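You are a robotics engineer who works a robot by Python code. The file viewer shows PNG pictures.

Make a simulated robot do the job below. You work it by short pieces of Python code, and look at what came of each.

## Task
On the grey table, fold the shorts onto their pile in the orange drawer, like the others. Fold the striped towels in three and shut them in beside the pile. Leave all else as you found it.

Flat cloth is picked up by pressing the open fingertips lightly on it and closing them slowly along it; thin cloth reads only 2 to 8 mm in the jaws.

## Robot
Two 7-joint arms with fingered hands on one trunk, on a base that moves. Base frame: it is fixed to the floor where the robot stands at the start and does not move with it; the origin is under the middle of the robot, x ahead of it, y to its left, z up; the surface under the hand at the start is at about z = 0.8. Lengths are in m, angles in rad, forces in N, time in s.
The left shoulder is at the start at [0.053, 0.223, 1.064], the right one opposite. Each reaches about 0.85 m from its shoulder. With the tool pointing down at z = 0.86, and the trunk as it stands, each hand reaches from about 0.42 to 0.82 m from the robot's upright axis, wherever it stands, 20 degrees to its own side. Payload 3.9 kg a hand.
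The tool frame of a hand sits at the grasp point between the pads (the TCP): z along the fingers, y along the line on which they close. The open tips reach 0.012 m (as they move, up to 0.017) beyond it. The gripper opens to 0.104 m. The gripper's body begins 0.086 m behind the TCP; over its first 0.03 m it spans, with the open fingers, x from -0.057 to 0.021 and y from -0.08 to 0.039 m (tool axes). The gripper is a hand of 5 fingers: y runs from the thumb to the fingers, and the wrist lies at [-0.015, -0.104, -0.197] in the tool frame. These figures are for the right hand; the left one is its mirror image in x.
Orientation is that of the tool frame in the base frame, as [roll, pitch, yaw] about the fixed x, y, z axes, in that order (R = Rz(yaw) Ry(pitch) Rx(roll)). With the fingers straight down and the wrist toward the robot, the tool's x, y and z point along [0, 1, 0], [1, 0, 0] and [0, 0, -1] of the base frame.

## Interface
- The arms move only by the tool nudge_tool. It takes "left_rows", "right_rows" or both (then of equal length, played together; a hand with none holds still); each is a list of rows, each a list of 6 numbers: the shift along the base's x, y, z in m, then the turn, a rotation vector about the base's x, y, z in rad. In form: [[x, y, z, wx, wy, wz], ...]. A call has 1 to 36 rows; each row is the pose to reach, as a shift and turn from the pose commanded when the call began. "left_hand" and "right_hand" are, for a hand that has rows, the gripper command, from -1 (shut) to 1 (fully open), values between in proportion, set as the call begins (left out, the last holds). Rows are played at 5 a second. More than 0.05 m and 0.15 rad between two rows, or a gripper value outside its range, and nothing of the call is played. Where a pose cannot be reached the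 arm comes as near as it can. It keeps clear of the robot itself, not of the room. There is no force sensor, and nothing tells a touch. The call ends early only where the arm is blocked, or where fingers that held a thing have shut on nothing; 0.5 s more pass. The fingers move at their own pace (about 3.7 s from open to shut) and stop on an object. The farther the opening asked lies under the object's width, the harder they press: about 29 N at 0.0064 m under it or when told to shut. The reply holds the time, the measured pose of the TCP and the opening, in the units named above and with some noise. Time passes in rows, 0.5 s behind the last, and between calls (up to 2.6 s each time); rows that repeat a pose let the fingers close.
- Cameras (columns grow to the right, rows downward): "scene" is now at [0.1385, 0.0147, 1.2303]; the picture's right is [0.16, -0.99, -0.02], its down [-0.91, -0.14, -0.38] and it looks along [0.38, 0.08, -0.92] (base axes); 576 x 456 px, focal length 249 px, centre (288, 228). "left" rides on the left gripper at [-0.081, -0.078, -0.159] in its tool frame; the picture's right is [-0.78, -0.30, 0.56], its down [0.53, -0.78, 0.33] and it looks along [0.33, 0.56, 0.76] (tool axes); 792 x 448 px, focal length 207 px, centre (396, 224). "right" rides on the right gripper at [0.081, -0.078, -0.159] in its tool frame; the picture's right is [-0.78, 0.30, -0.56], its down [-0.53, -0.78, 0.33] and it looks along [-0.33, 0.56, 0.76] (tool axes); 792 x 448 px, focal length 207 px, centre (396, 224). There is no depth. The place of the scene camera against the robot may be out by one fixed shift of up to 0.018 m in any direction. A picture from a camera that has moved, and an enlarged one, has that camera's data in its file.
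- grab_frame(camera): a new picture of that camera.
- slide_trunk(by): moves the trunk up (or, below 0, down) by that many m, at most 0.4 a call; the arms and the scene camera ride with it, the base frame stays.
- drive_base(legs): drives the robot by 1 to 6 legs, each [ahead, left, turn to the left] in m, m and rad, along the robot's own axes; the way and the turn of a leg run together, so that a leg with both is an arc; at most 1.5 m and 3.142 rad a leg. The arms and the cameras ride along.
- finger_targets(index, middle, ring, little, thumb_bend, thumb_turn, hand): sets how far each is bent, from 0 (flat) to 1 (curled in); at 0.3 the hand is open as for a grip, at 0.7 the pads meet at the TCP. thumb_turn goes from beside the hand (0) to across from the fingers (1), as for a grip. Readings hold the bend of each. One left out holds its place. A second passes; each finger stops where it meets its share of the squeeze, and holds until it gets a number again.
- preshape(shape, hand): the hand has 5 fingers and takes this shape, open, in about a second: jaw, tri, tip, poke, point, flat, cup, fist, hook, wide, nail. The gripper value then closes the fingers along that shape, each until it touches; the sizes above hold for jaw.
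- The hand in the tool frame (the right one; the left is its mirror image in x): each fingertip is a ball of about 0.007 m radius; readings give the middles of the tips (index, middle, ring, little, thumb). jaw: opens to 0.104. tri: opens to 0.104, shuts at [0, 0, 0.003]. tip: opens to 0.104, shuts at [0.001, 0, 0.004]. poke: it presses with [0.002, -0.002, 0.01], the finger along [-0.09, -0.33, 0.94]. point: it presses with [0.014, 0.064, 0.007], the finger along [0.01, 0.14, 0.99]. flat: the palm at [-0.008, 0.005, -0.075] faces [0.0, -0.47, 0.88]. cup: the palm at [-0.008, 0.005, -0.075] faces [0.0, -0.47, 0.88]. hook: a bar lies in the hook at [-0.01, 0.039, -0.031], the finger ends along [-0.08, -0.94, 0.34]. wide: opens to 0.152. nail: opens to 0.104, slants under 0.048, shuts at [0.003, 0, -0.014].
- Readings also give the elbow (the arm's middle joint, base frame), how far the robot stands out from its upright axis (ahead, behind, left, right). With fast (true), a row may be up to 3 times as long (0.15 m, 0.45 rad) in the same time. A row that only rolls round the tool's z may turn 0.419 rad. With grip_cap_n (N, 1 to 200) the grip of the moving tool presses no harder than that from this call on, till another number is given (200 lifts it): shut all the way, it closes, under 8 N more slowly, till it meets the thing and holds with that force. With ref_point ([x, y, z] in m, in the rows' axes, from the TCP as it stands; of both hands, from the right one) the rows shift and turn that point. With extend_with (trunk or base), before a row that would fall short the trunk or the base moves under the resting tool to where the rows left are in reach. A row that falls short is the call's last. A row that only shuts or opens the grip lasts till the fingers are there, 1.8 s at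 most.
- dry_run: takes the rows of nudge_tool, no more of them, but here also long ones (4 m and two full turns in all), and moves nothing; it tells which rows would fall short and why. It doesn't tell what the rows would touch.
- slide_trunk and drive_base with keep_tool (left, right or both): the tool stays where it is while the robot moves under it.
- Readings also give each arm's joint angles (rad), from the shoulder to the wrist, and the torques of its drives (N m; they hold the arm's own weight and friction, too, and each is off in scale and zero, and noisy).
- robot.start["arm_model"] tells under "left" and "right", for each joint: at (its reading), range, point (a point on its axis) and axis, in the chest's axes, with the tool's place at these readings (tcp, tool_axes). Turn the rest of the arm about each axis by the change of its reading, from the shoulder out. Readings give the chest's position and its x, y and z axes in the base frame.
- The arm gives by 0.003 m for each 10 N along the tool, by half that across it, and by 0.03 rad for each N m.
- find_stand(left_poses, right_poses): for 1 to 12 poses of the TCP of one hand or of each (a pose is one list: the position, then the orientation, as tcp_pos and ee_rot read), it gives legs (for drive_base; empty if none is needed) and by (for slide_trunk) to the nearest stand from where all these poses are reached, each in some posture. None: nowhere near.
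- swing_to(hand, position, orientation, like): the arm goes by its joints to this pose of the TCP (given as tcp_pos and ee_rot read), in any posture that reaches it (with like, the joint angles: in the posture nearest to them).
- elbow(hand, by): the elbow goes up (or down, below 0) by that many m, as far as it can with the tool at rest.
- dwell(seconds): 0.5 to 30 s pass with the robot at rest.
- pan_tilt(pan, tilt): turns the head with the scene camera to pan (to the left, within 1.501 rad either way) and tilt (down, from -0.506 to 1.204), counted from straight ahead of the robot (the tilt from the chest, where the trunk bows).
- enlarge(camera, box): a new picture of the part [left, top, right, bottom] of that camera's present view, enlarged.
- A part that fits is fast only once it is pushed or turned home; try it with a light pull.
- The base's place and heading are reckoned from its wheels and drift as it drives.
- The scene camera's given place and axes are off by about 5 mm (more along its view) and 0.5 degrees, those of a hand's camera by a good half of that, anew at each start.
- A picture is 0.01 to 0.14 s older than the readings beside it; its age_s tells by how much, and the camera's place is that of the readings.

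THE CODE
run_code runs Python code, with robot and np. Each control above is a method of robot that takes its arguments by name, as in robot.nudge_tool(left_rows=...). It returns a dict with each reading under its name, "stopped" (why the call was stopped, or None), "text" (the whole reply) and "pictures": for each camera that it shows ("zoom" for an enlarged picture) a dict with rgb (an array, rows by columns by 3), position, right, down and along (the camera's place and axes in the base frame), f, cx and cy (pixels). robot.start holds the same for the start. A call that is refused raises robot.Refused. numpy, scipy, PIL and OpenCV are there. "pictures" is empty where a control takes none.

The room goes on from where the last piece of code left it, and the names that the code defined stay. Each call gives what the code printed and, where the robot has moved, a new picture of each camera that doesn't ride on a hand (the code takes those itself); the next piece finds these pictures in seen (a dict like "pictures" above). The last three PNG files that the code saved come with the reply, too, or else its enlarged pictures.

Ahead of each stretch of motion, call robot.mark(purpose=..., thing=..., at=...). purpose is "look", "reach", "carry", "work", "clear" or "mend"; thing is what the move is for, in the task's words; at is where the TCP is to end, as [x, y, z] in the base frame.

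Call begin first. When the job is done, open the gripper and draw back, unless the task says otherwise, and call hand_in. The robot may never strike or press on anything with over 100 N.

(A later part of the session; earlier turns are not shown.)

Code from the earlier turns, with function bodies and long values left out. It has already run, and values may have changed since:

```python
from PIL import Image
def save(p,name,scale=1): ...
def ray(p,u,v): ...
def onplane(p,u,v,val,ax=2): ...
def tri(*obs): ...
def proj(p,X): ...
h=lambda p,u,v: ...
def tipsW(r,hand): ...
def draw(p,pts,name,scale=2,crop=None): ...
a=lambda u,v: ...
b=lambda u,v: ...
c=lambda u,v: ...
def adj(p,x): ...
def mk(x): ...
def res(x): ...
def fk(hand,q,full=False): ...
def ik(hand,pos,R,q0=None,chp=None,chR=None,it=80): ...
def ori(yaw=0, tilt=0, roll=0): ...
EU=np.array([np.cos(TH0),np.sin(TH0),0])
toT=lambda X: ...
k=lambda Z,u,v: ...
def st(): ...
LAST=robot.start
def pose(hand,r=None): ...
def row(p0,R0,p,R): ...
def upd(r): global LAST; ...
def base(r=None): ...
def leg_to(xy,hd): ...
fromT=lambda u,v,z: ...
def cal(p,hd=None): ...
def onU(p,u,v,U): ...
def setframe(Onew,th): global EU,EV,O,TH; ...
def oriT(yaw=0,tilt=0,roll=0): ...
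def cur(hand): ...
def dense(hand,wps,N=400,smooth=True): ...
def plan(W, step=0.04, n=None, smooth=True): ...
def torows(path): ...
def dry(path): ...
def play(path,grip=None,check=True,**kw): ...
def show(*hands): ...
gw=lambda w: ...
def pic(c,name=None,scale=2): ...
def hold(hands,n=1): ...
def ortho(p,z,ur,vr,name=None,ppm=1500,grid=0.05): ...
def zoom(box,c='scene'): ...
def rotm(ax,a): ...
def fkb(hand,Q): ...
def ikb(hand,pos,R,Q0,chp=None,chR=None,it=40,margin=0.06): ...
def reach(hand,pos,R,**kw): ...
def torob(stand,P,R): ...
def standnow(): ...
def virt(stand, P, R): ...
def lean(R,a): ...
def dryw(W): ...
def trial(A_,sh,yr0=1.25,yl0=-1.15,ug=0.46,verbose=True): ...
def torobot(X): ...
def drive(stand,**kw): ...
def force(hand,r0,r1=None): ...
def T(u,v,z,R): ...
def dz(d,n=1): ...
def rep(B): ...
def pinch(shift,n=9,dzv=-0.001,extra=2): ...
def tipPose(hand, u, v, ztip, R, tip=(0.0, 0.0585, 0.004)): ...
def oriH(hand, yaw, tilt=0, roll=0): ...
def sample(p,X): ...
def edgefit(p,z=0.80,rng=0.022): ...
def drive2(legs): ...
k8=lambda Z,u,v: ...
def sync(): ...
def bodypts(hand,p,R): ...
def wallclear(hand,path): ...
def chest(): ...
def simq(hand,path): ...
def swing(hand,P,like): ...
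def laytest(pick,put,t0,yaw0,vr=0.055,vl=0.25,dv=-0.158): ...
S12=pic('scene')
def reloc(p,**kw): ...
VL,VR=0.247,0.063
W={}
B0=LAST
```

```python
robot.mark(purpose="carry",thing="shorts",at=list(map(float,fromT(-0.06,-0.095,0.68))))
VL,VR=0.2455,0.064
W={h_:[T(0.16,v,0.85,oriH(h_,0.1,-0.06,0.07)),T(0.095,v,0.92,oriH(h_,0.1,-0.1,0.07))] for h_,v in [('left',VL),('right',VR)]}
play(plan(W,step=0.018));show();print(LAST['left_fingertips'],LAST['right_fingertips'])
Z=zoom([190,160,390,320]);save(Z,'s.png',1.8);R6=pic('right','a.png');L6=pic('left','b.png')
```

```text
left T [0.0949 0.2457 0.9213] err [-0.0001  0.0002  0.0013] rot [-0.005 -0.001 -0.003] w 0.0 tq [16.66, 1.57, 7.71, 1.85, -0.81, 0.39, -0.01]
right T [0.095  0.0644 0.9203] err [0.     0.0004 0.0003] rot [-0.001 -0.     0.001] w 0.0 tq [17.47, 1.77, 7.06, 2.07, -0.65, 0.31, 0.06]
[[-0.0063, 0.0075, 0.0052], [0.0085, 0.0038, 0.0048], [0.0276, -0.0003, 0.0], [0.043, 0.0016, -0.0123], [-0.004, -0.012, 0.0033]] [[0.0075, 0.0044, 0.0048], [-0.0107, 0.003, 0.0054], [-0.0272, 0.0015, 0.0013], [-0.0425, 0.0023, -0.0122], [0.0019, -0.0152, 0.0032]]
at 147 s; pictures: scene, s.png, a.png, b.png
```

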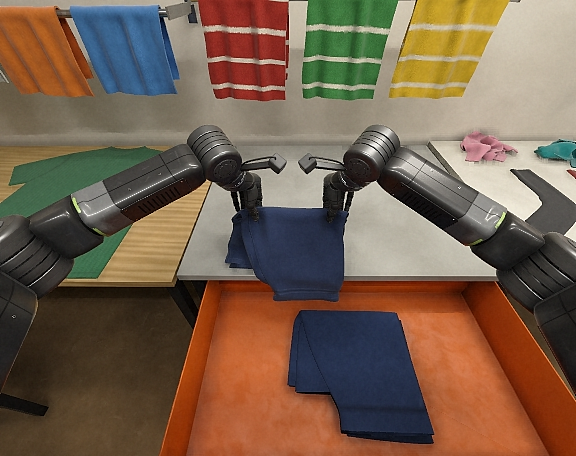

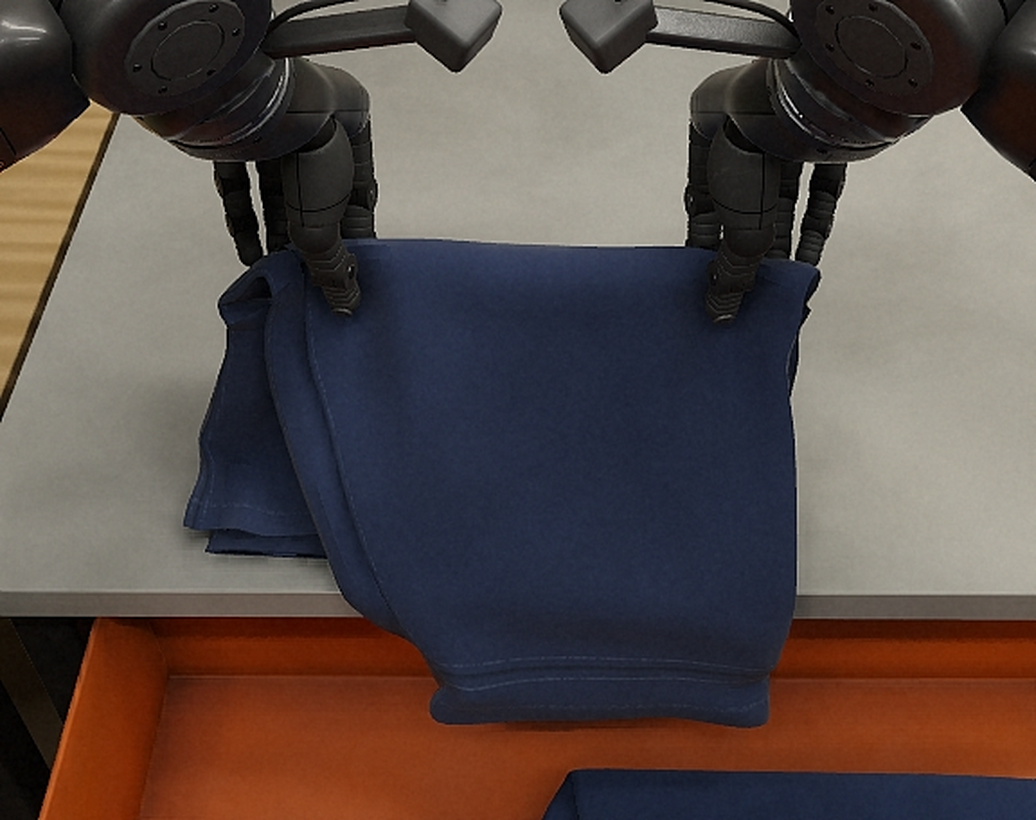

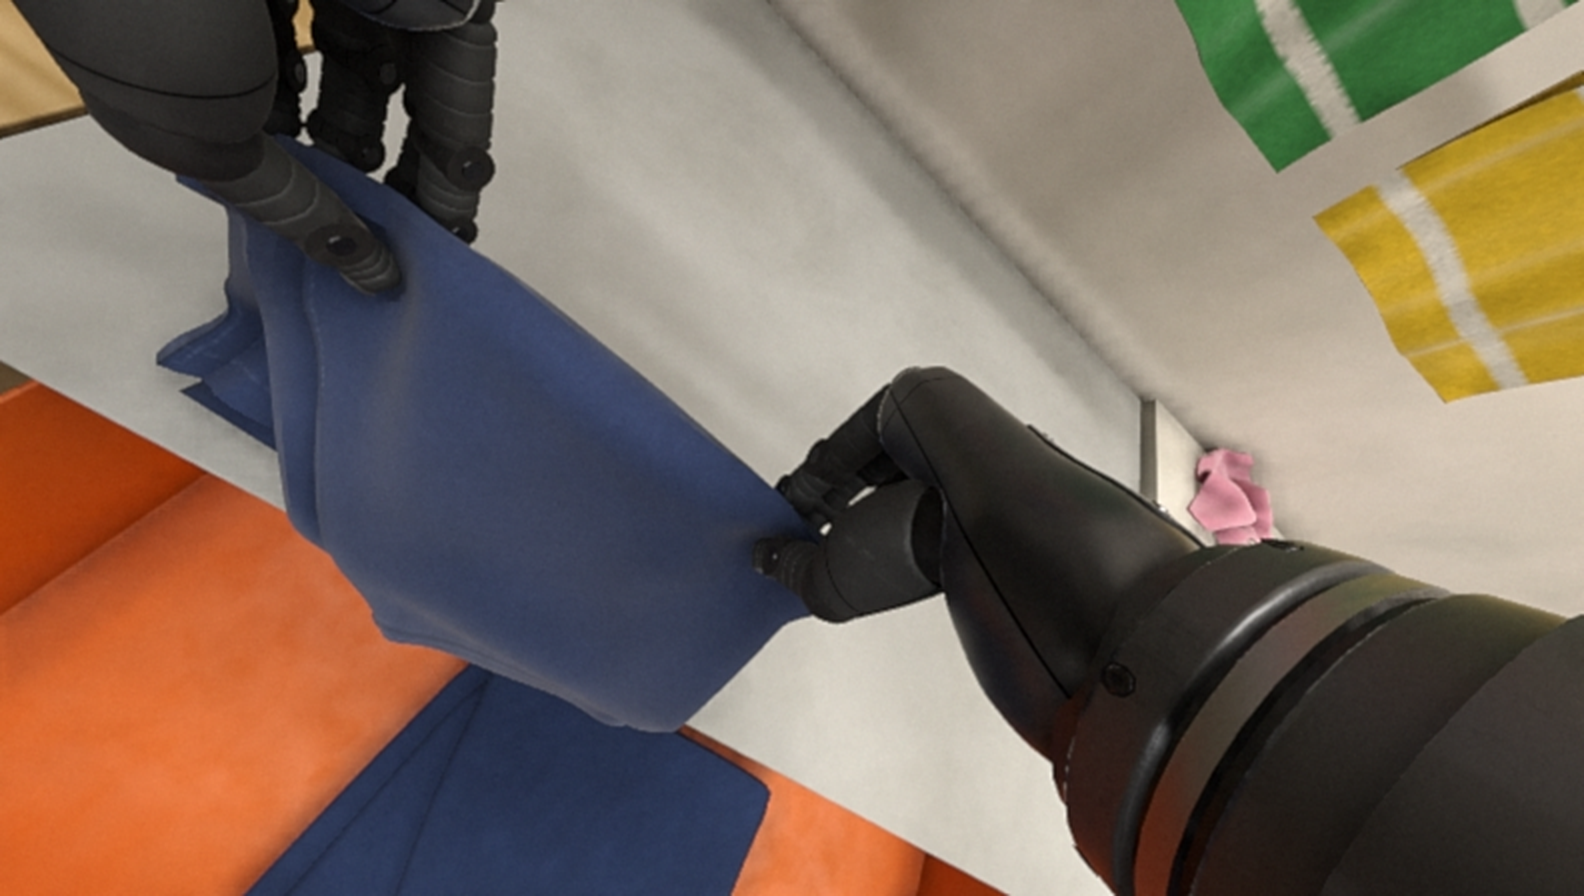

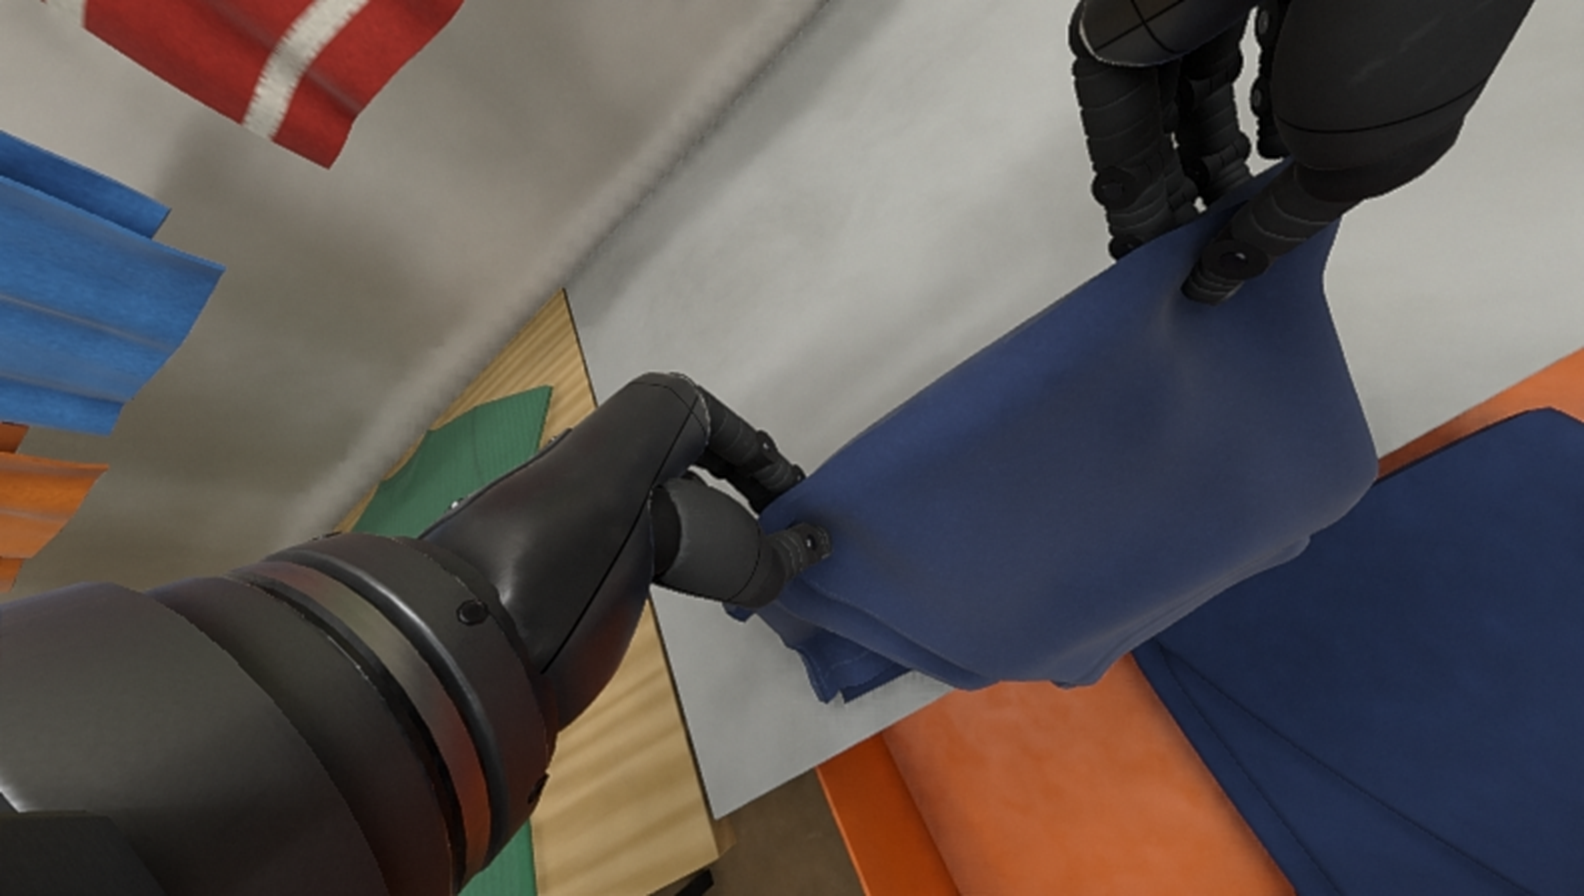

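```python
W={h_:[T(0.03,v,0.975,oriH(h_,0.15,-0.15,0.07)),T(-0.05,v,0.98,oriH(h_,0.2,-0.25,0.07))] for h_,v in [('left',VL),('right',VR)]}
play(plan(W,step=0.018));
drive((-0.595,-0.008,0.0));upd(robot.pan_tilt(pan=0.0,tilt=0.95))
S13=pic('scene','s.png');edgefit(S13);show();R6=pic('right','a.png');L6=pic('left','b.png')
```

```text
leg [-0.102 -0.159 -0.005] stand [-0.5893 -0.0033  0.0018]
front n 21 du 0.0035 slope -0.0053 left 17 0.003 right 15 -0.0025
left T [-0.149   0.0878  0.981 ] err [ 0.0009  0.001  -0.0005] rot [-0.001  0.003  0.001] w 0.0 tq [14.44, 1.11, 7.07, 0.42, -0.67, 0.09, -0.01]
right T [-0.1494 -0.0934  0.9805] err [ 0.0009  0.001  -0.0003] rot [-0.002  0.002  0.001] w 0.0 tq [14.7, 1.64, 6.64, -0.04, -0.5, 0.05, -0.04]
at 155 s; pictures: scene, s.png, a.png, b.png
```

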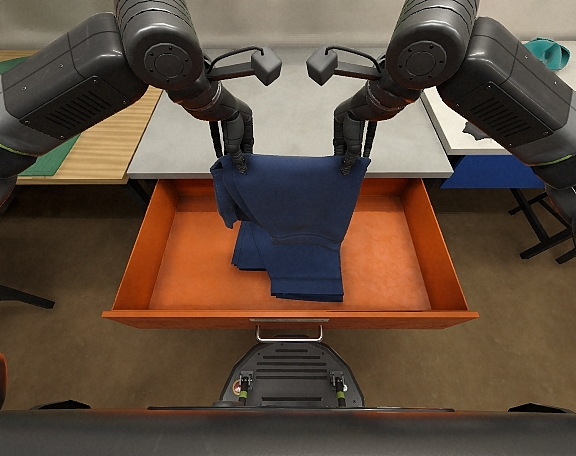

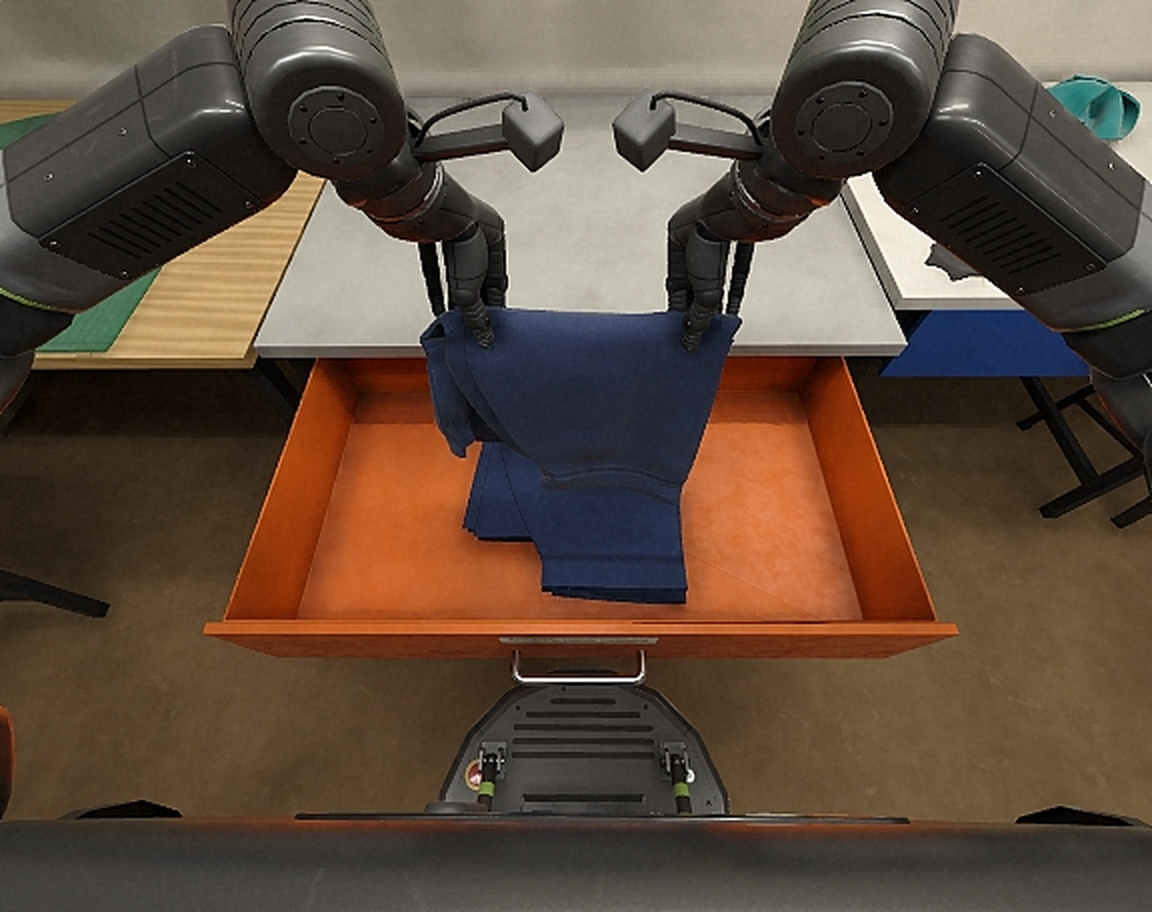

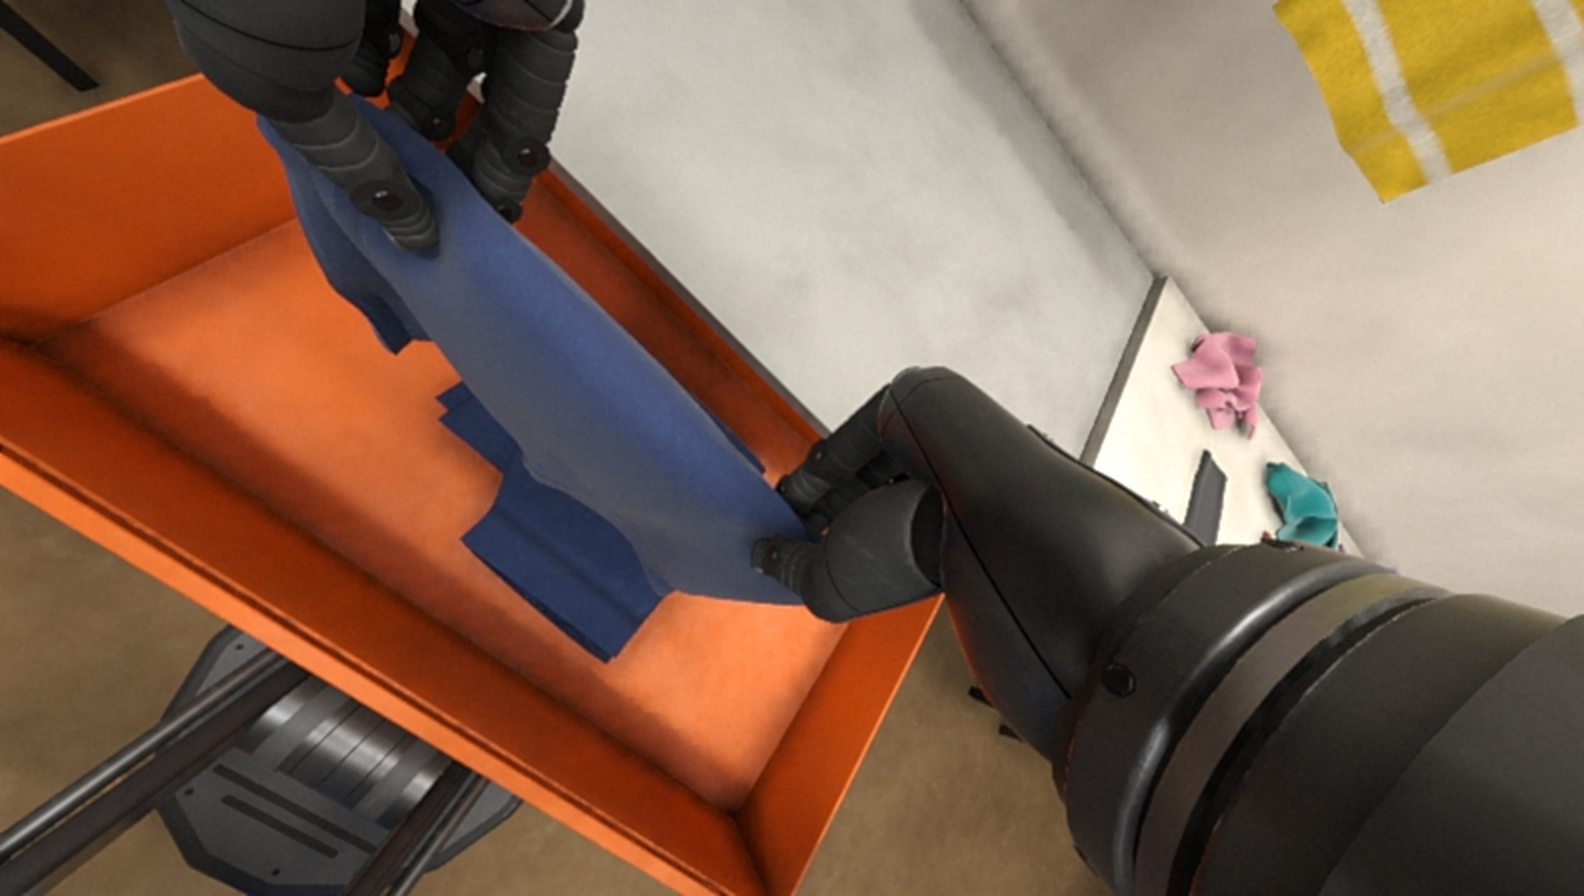

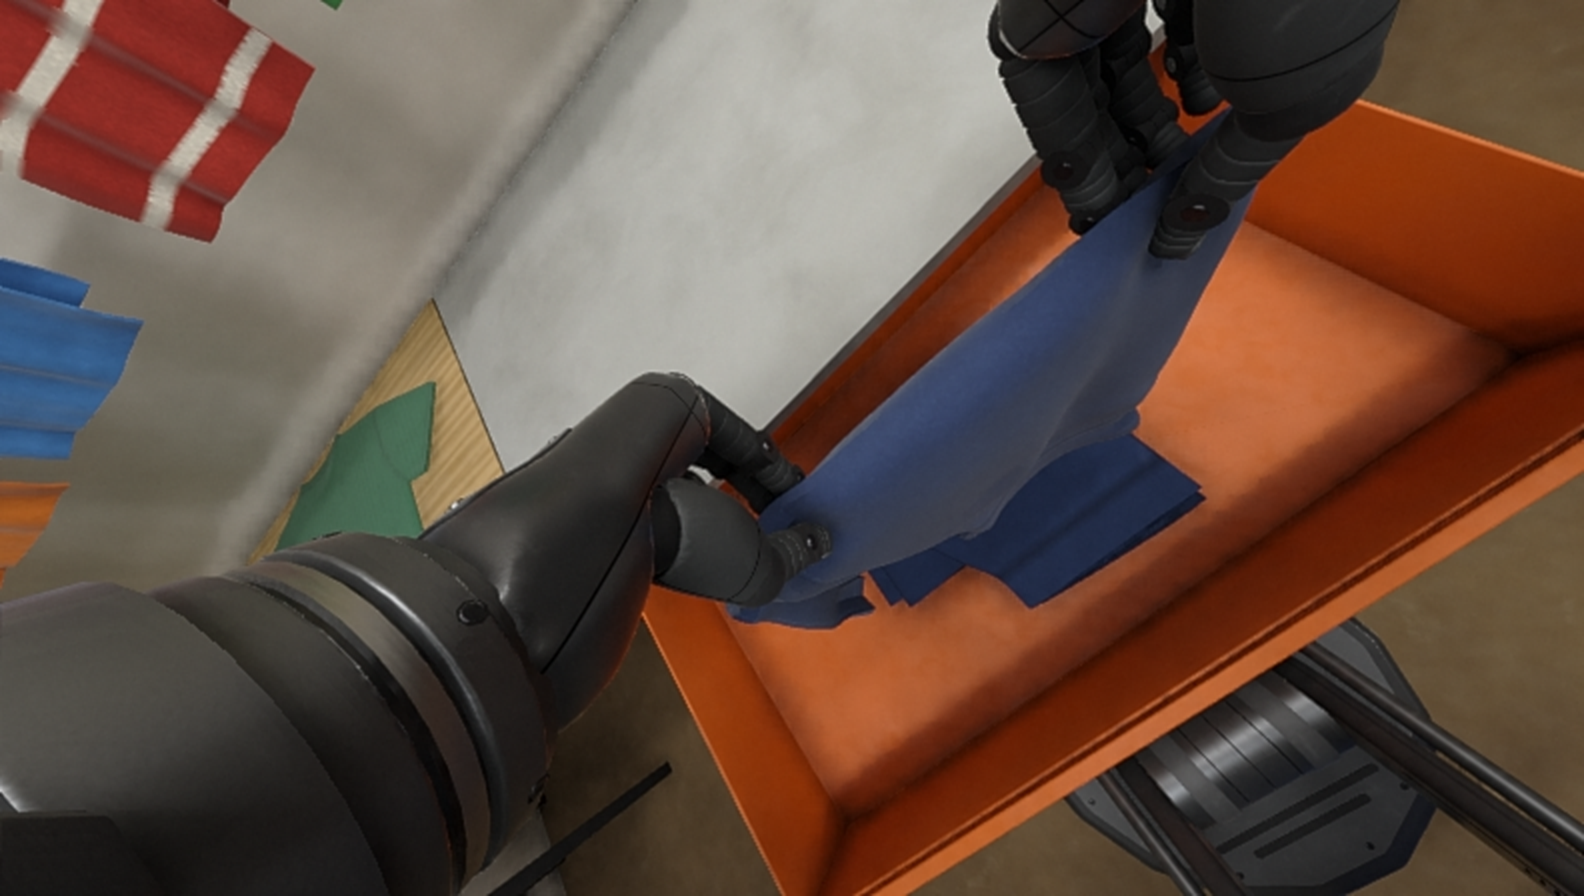

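```python
reloc(S13);show()
for n,obs in dict(wl=[h(S13,542,487),h(L6,965,538),h(R6,522,460)],wr=[h(S13,680,500),h(R6,668,592),h(L6,1138,420)],hem=[h(S13,463,457),h(R6,397,353),h(L6,874,609)],pileFL=[h(S13,541,587),h(R6,462,540),h(L6,1031,606)],pileFR=[h(S13,686,590),h(R6,606,659),h(L6,1200,487)]).items():
    X,e=tri(*obs);print(n,toT(X),e)
Z=zoom([195,140,385,290]);save(Z,'s.png',1.8)
```

```text
front n 21 du 0.0035 slope -0.0053 left 17 0.003 right 15 -0.0025
stand [-0.5929 -0.0034 -0.0035]
left T [-0.1521  0.0854  0.981 ] err [ 0.0009  0.001  -0.0005] rot [-0.001  0.003  0.001] w 0.0 tq [14.44, 1.11, 7.07, 0.42, -0.67, 0.09, -0.01]
right T [-0.1535 -0.0959  0.9805] err [ 0.0009  0.001  -0.0003] rot [-0.002  0.002  0.001] w 0.0 tq [14.7, 1.64, 6.64, -0.04, -0.5, 0.05, -0.04]
wl [-0.2005  0.0451  0.7662] [0.0007, 0.0016, 0.0013]
wr [-0.2124 -0.1212  0.7516] [0.003, 0.0027, 0.002]
hem [-0.1977  0.1285  0.8327] [0.001, 0.002, 0.0024]
pileFL [-0.2895  0.0499  0.6508] [0.0014, 0.0021, 0.0031]
pileFR [-0.2961 -0.1366  0.6592] [0.0027, 0.0058, 0.0045]
at 155 s; pictures: s.png
```

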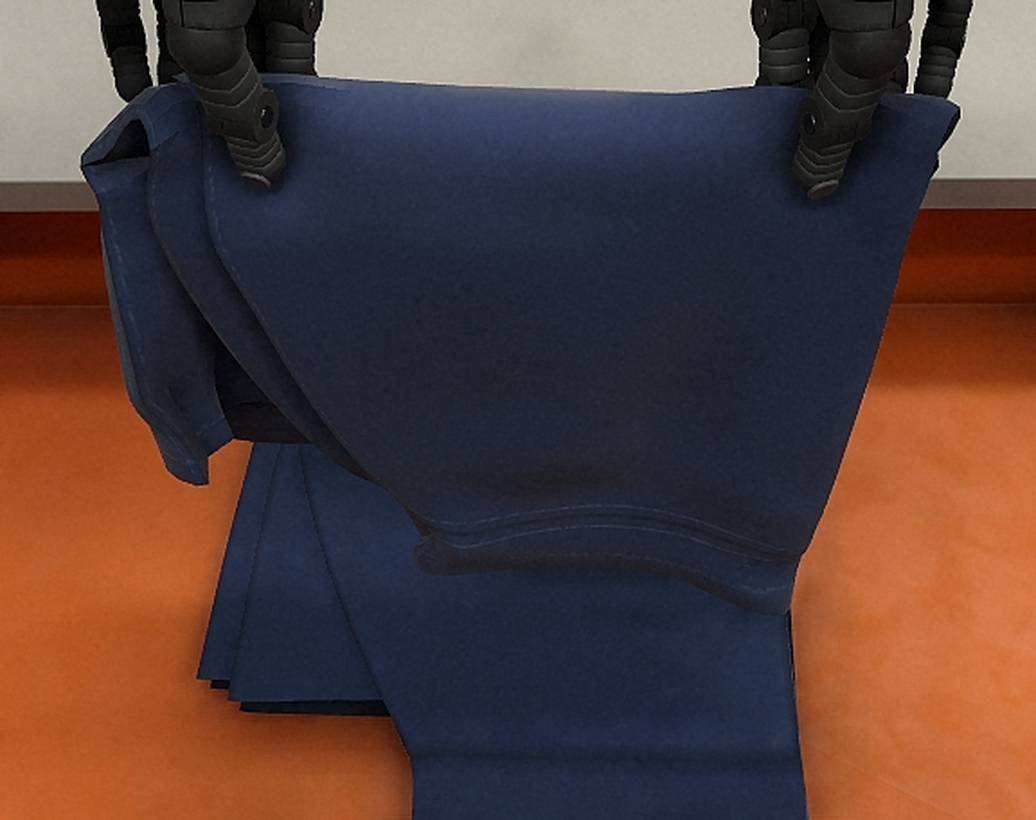

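```python
VL,VR=0.0835,-0.098
W={h_:[T(-0.215,v,0.935,oriH(h_,0.2,-0.3,0.07)),T(-0.255,v,0.89,oriH(h_,0.2,-0.33,0.07)),T(-0.245,v,0.872,oriH(h_,0.2,-0.33,0.07)),T(-0.20,v,0.83,oriH(h_,0.18,-0.3,0.07))] for h_,v in [('left',VL),('right',VR)]}
play(plan(W,step=0.016));show();print(toT(np.array(LAST['left_elbow'])),toT(np.array(LAST['right_elbow'])))
S14=pic('scene','s.png');R6=pic('right','a.png');L6=pic('left','b.png')
```

```text
left T [-0.1994  0.084   0.8289] err [ 0.0007  0.0004 -0.0011] rot [-0.     0.005 -0.003] w 0.0 tq [12.42, 1.79, 6.63, 2.75, -0.67, 0.06, 0.05]
right T [-0.1996 -0.0972  0.8293] err [ 0.0005  0.0008 -0.0007] rot [-0.003  0.004  0.005] w 0.0 tq [13.05, 2.93, 6.09, 1.99, -0.5, 0.09, -0.11]
[-0.3177  0.4127  1.025 ] [-0.3301 -0.416   0.992 ]
at 159 s; pictures: scene, s.png, a.png, b.png
```

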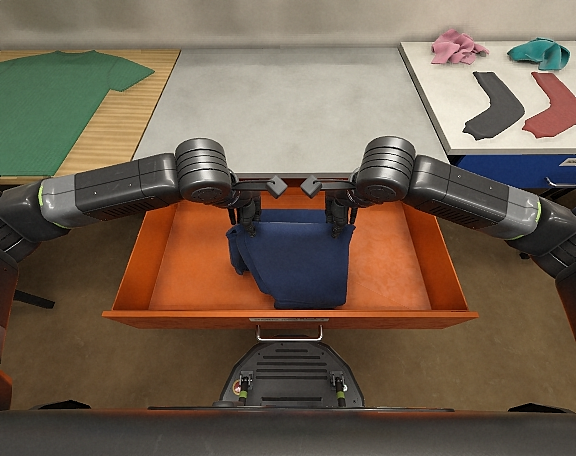

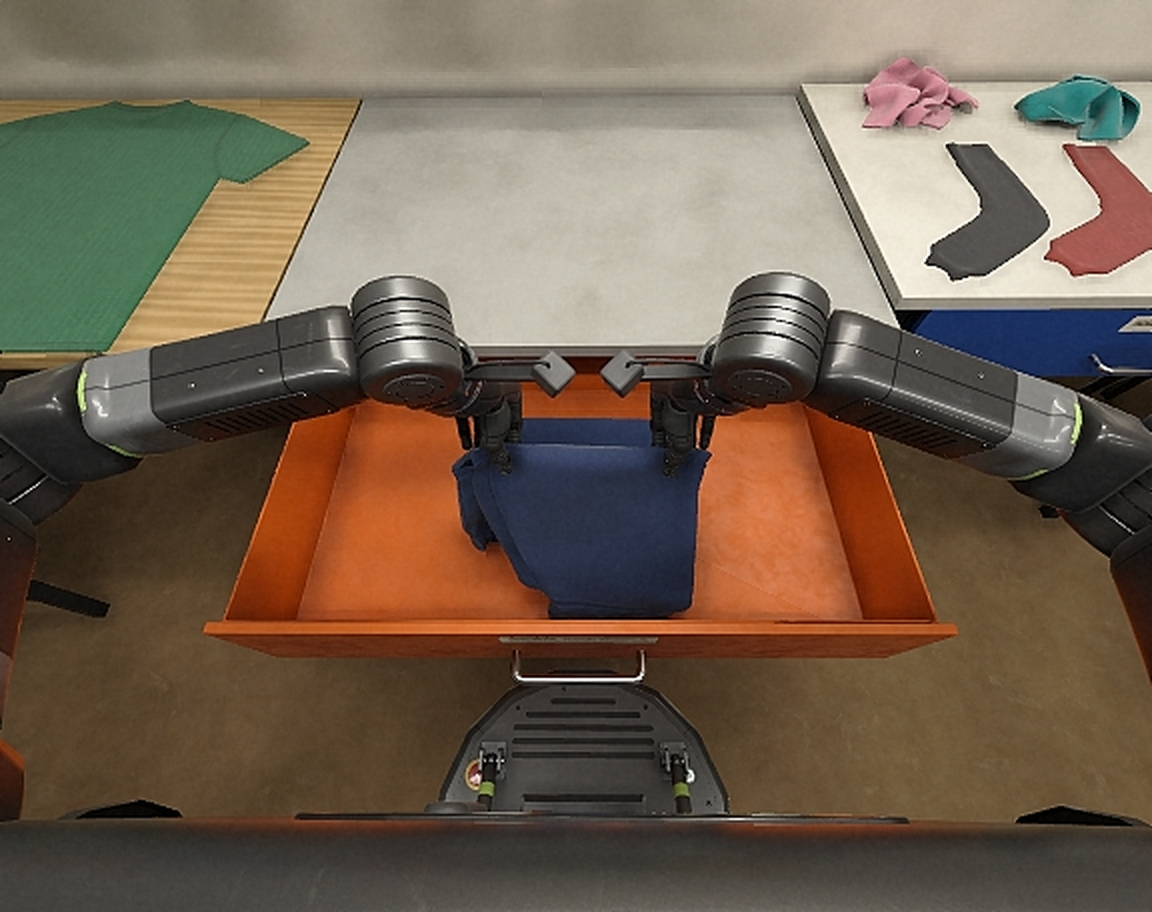

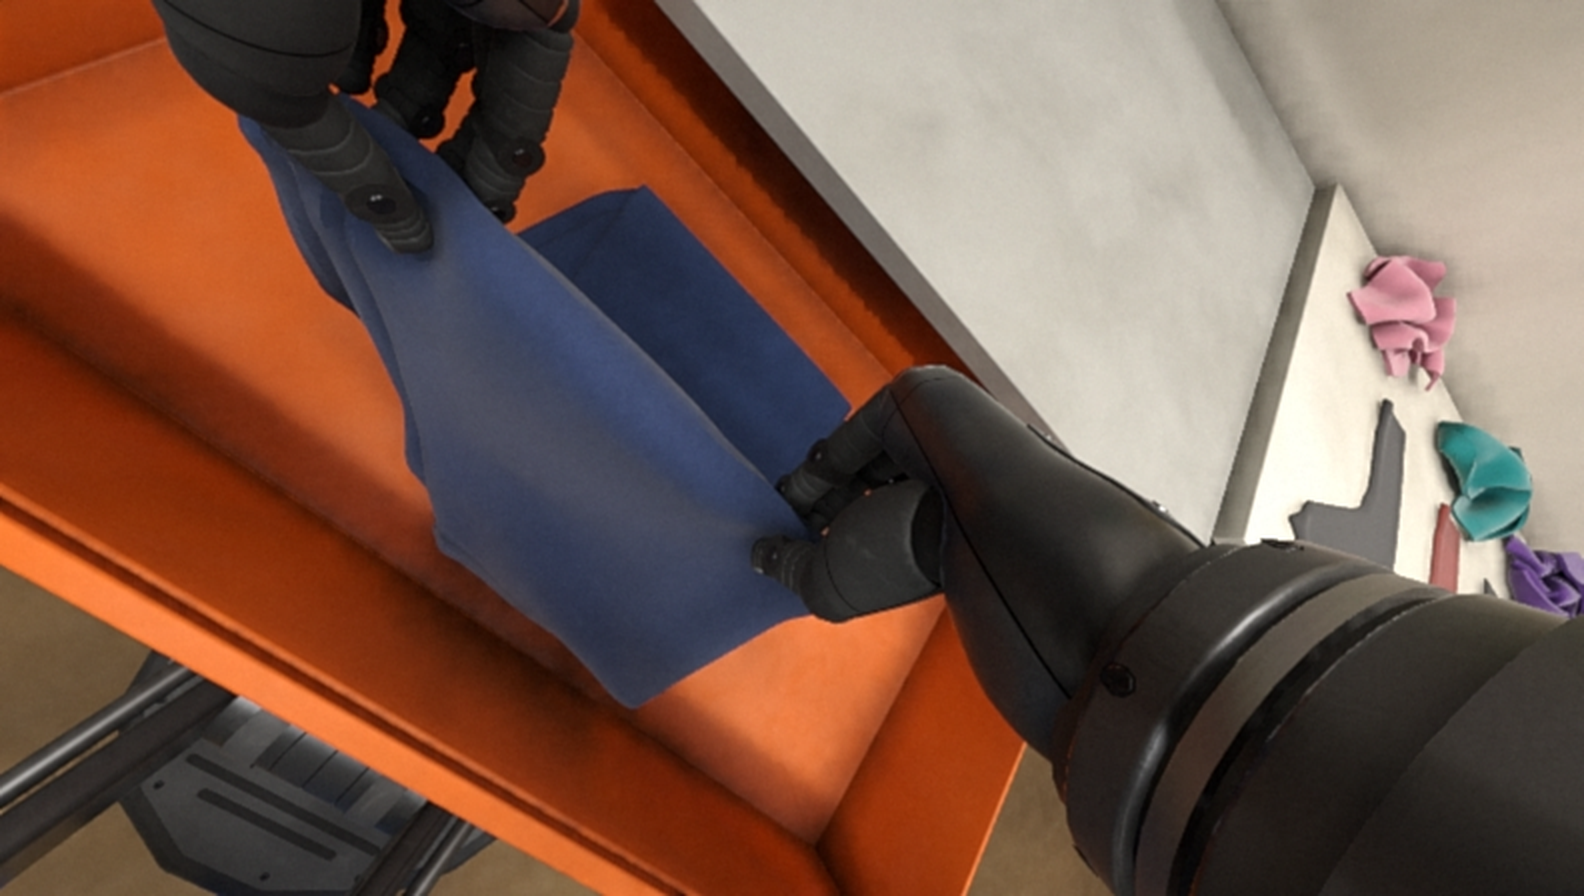

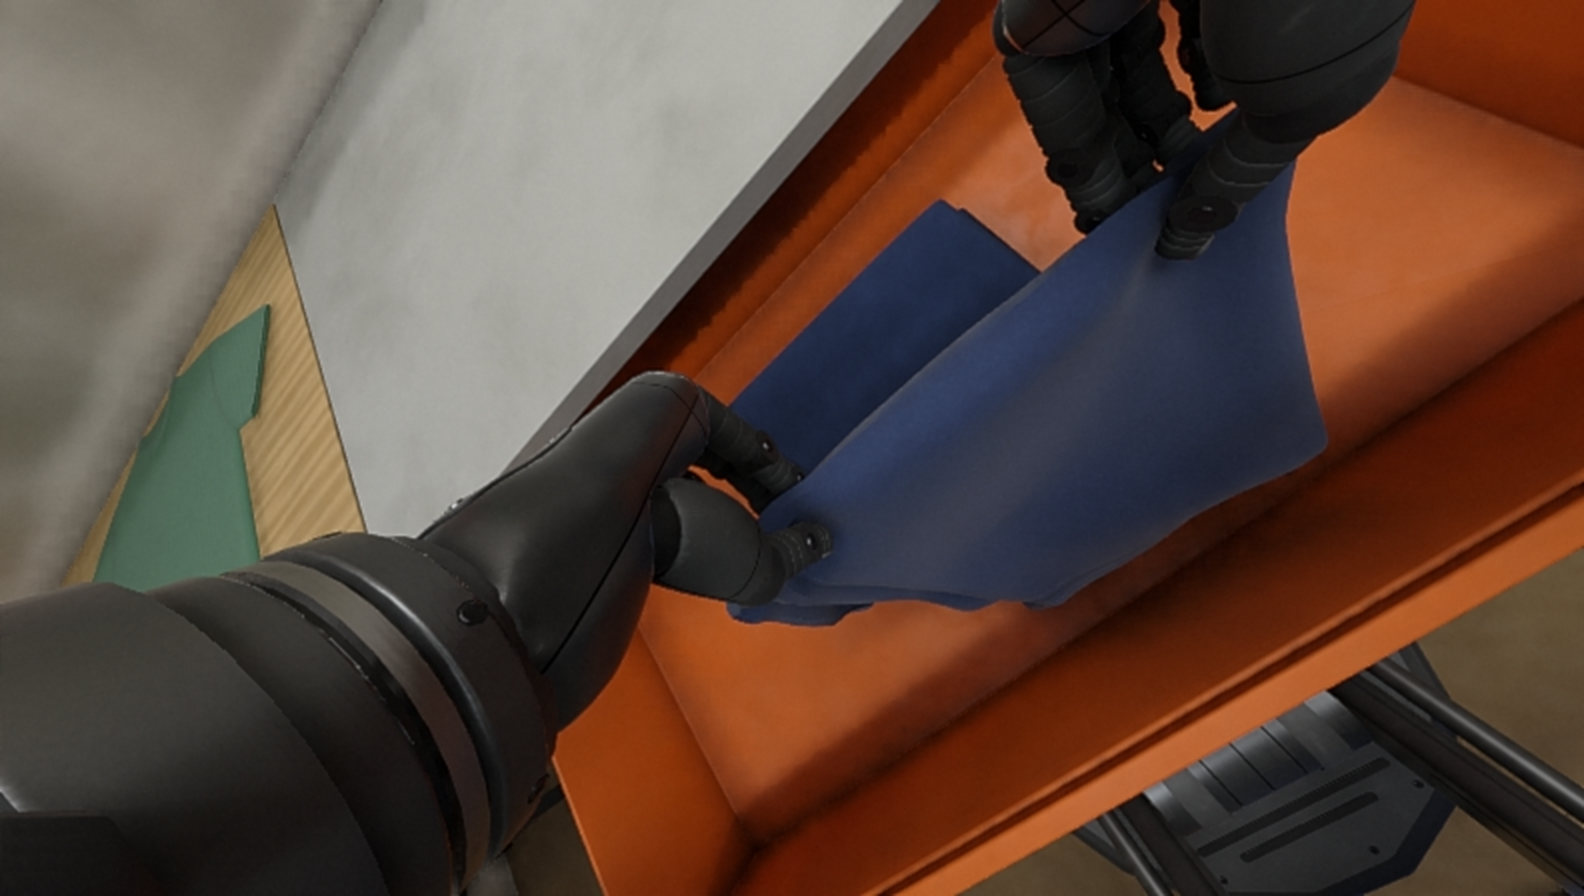

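```python
Z=zoom([215,200,375,326]);im=(255*(Z['rgb']/255.)**0.6).astype(np.uint8);Image.fromarray(im).resize((1036,820),Image.LANCZOS).save('s.png')
for n,obs in dict(bulgeR=[h(S14,688,610),h(R6,636,708),h(L6,1326,445)],wl=[h(S14,550,616),h(R6,440,548),h(L6,1045,607)]).items():
    X,e=tri(*obs);print(n,toT(X),e)
```

```text
bulgeR [-0.3297 -0.1351  0.6938] [0.0043, 0.0016, 0.0028]
wl [-0.3283  0.0333  0.6473] [0.0052, 0.0041, 0.0016]
at 159 s; pictures: s.png
```

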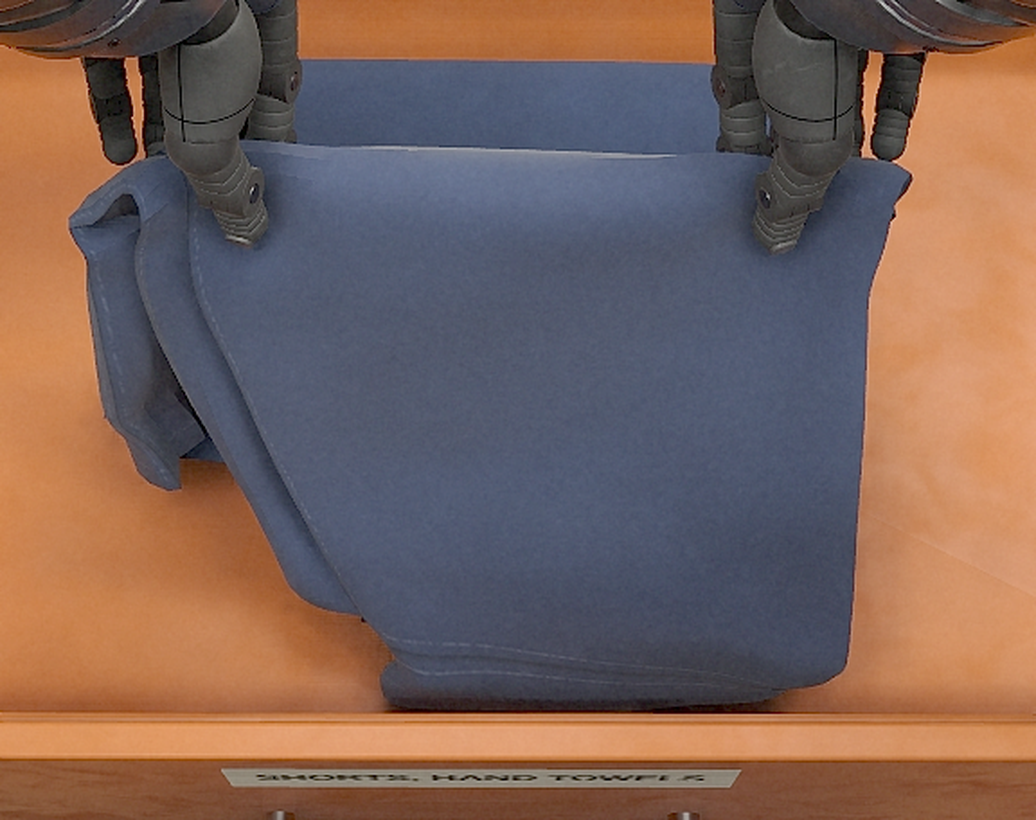

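```python
W={h_:[T(-0.135,v,0.765,oriH(h_,0.15,-0.2,0.07)),T(-0.085,v,0.712,oriH(h_,0.12,-0.1,0.07))] for h_,v in [('left',VL),('right',VR)]}
play(plan(W,step=0.016));show();print(toT(np.array(LAST['left_elbow'])),toT(np.array(LAST['right_elbow'])))
def bright(p,name,scale=1.8,g=0.65):
    im=(255*(p['rgb']/255.)**g).astype(np.uint8);Image.fromarray(im).resize((int(im.shape[1]*scale),int(im.shape[0]*scale)),Image.LANCZOS).save(name)
Z=zoom([205,185,385,326]);bright(Z,'s.png');R6=pic('right','a.png');L6=pic('left','b.png')
```

```text
left T [-0.0843  0.0841  0.7112] err [ 0.0008  0.0005 -0.0008] rot [-0.001  0.002 -0.   ] w 0.0 tq [13.64, 1.48, 6.58, 3.42, -0.85, 0.18, 0.07]
right T [-0.0842 -0.0975  0.7108] err [ 0.0009  0.0003 -0.0012] rot [0.001 0.007 0.004] w 0.0 tq [13.89, 2.87, 6.28, 3.06, -0.7, 0.09, 0.02]
[-0.3204  0.3779  0.973 ] [-0.337  -0.3847  0.949 ]
at 163 s; pictures: scene, s.png, a.png, b.png
```

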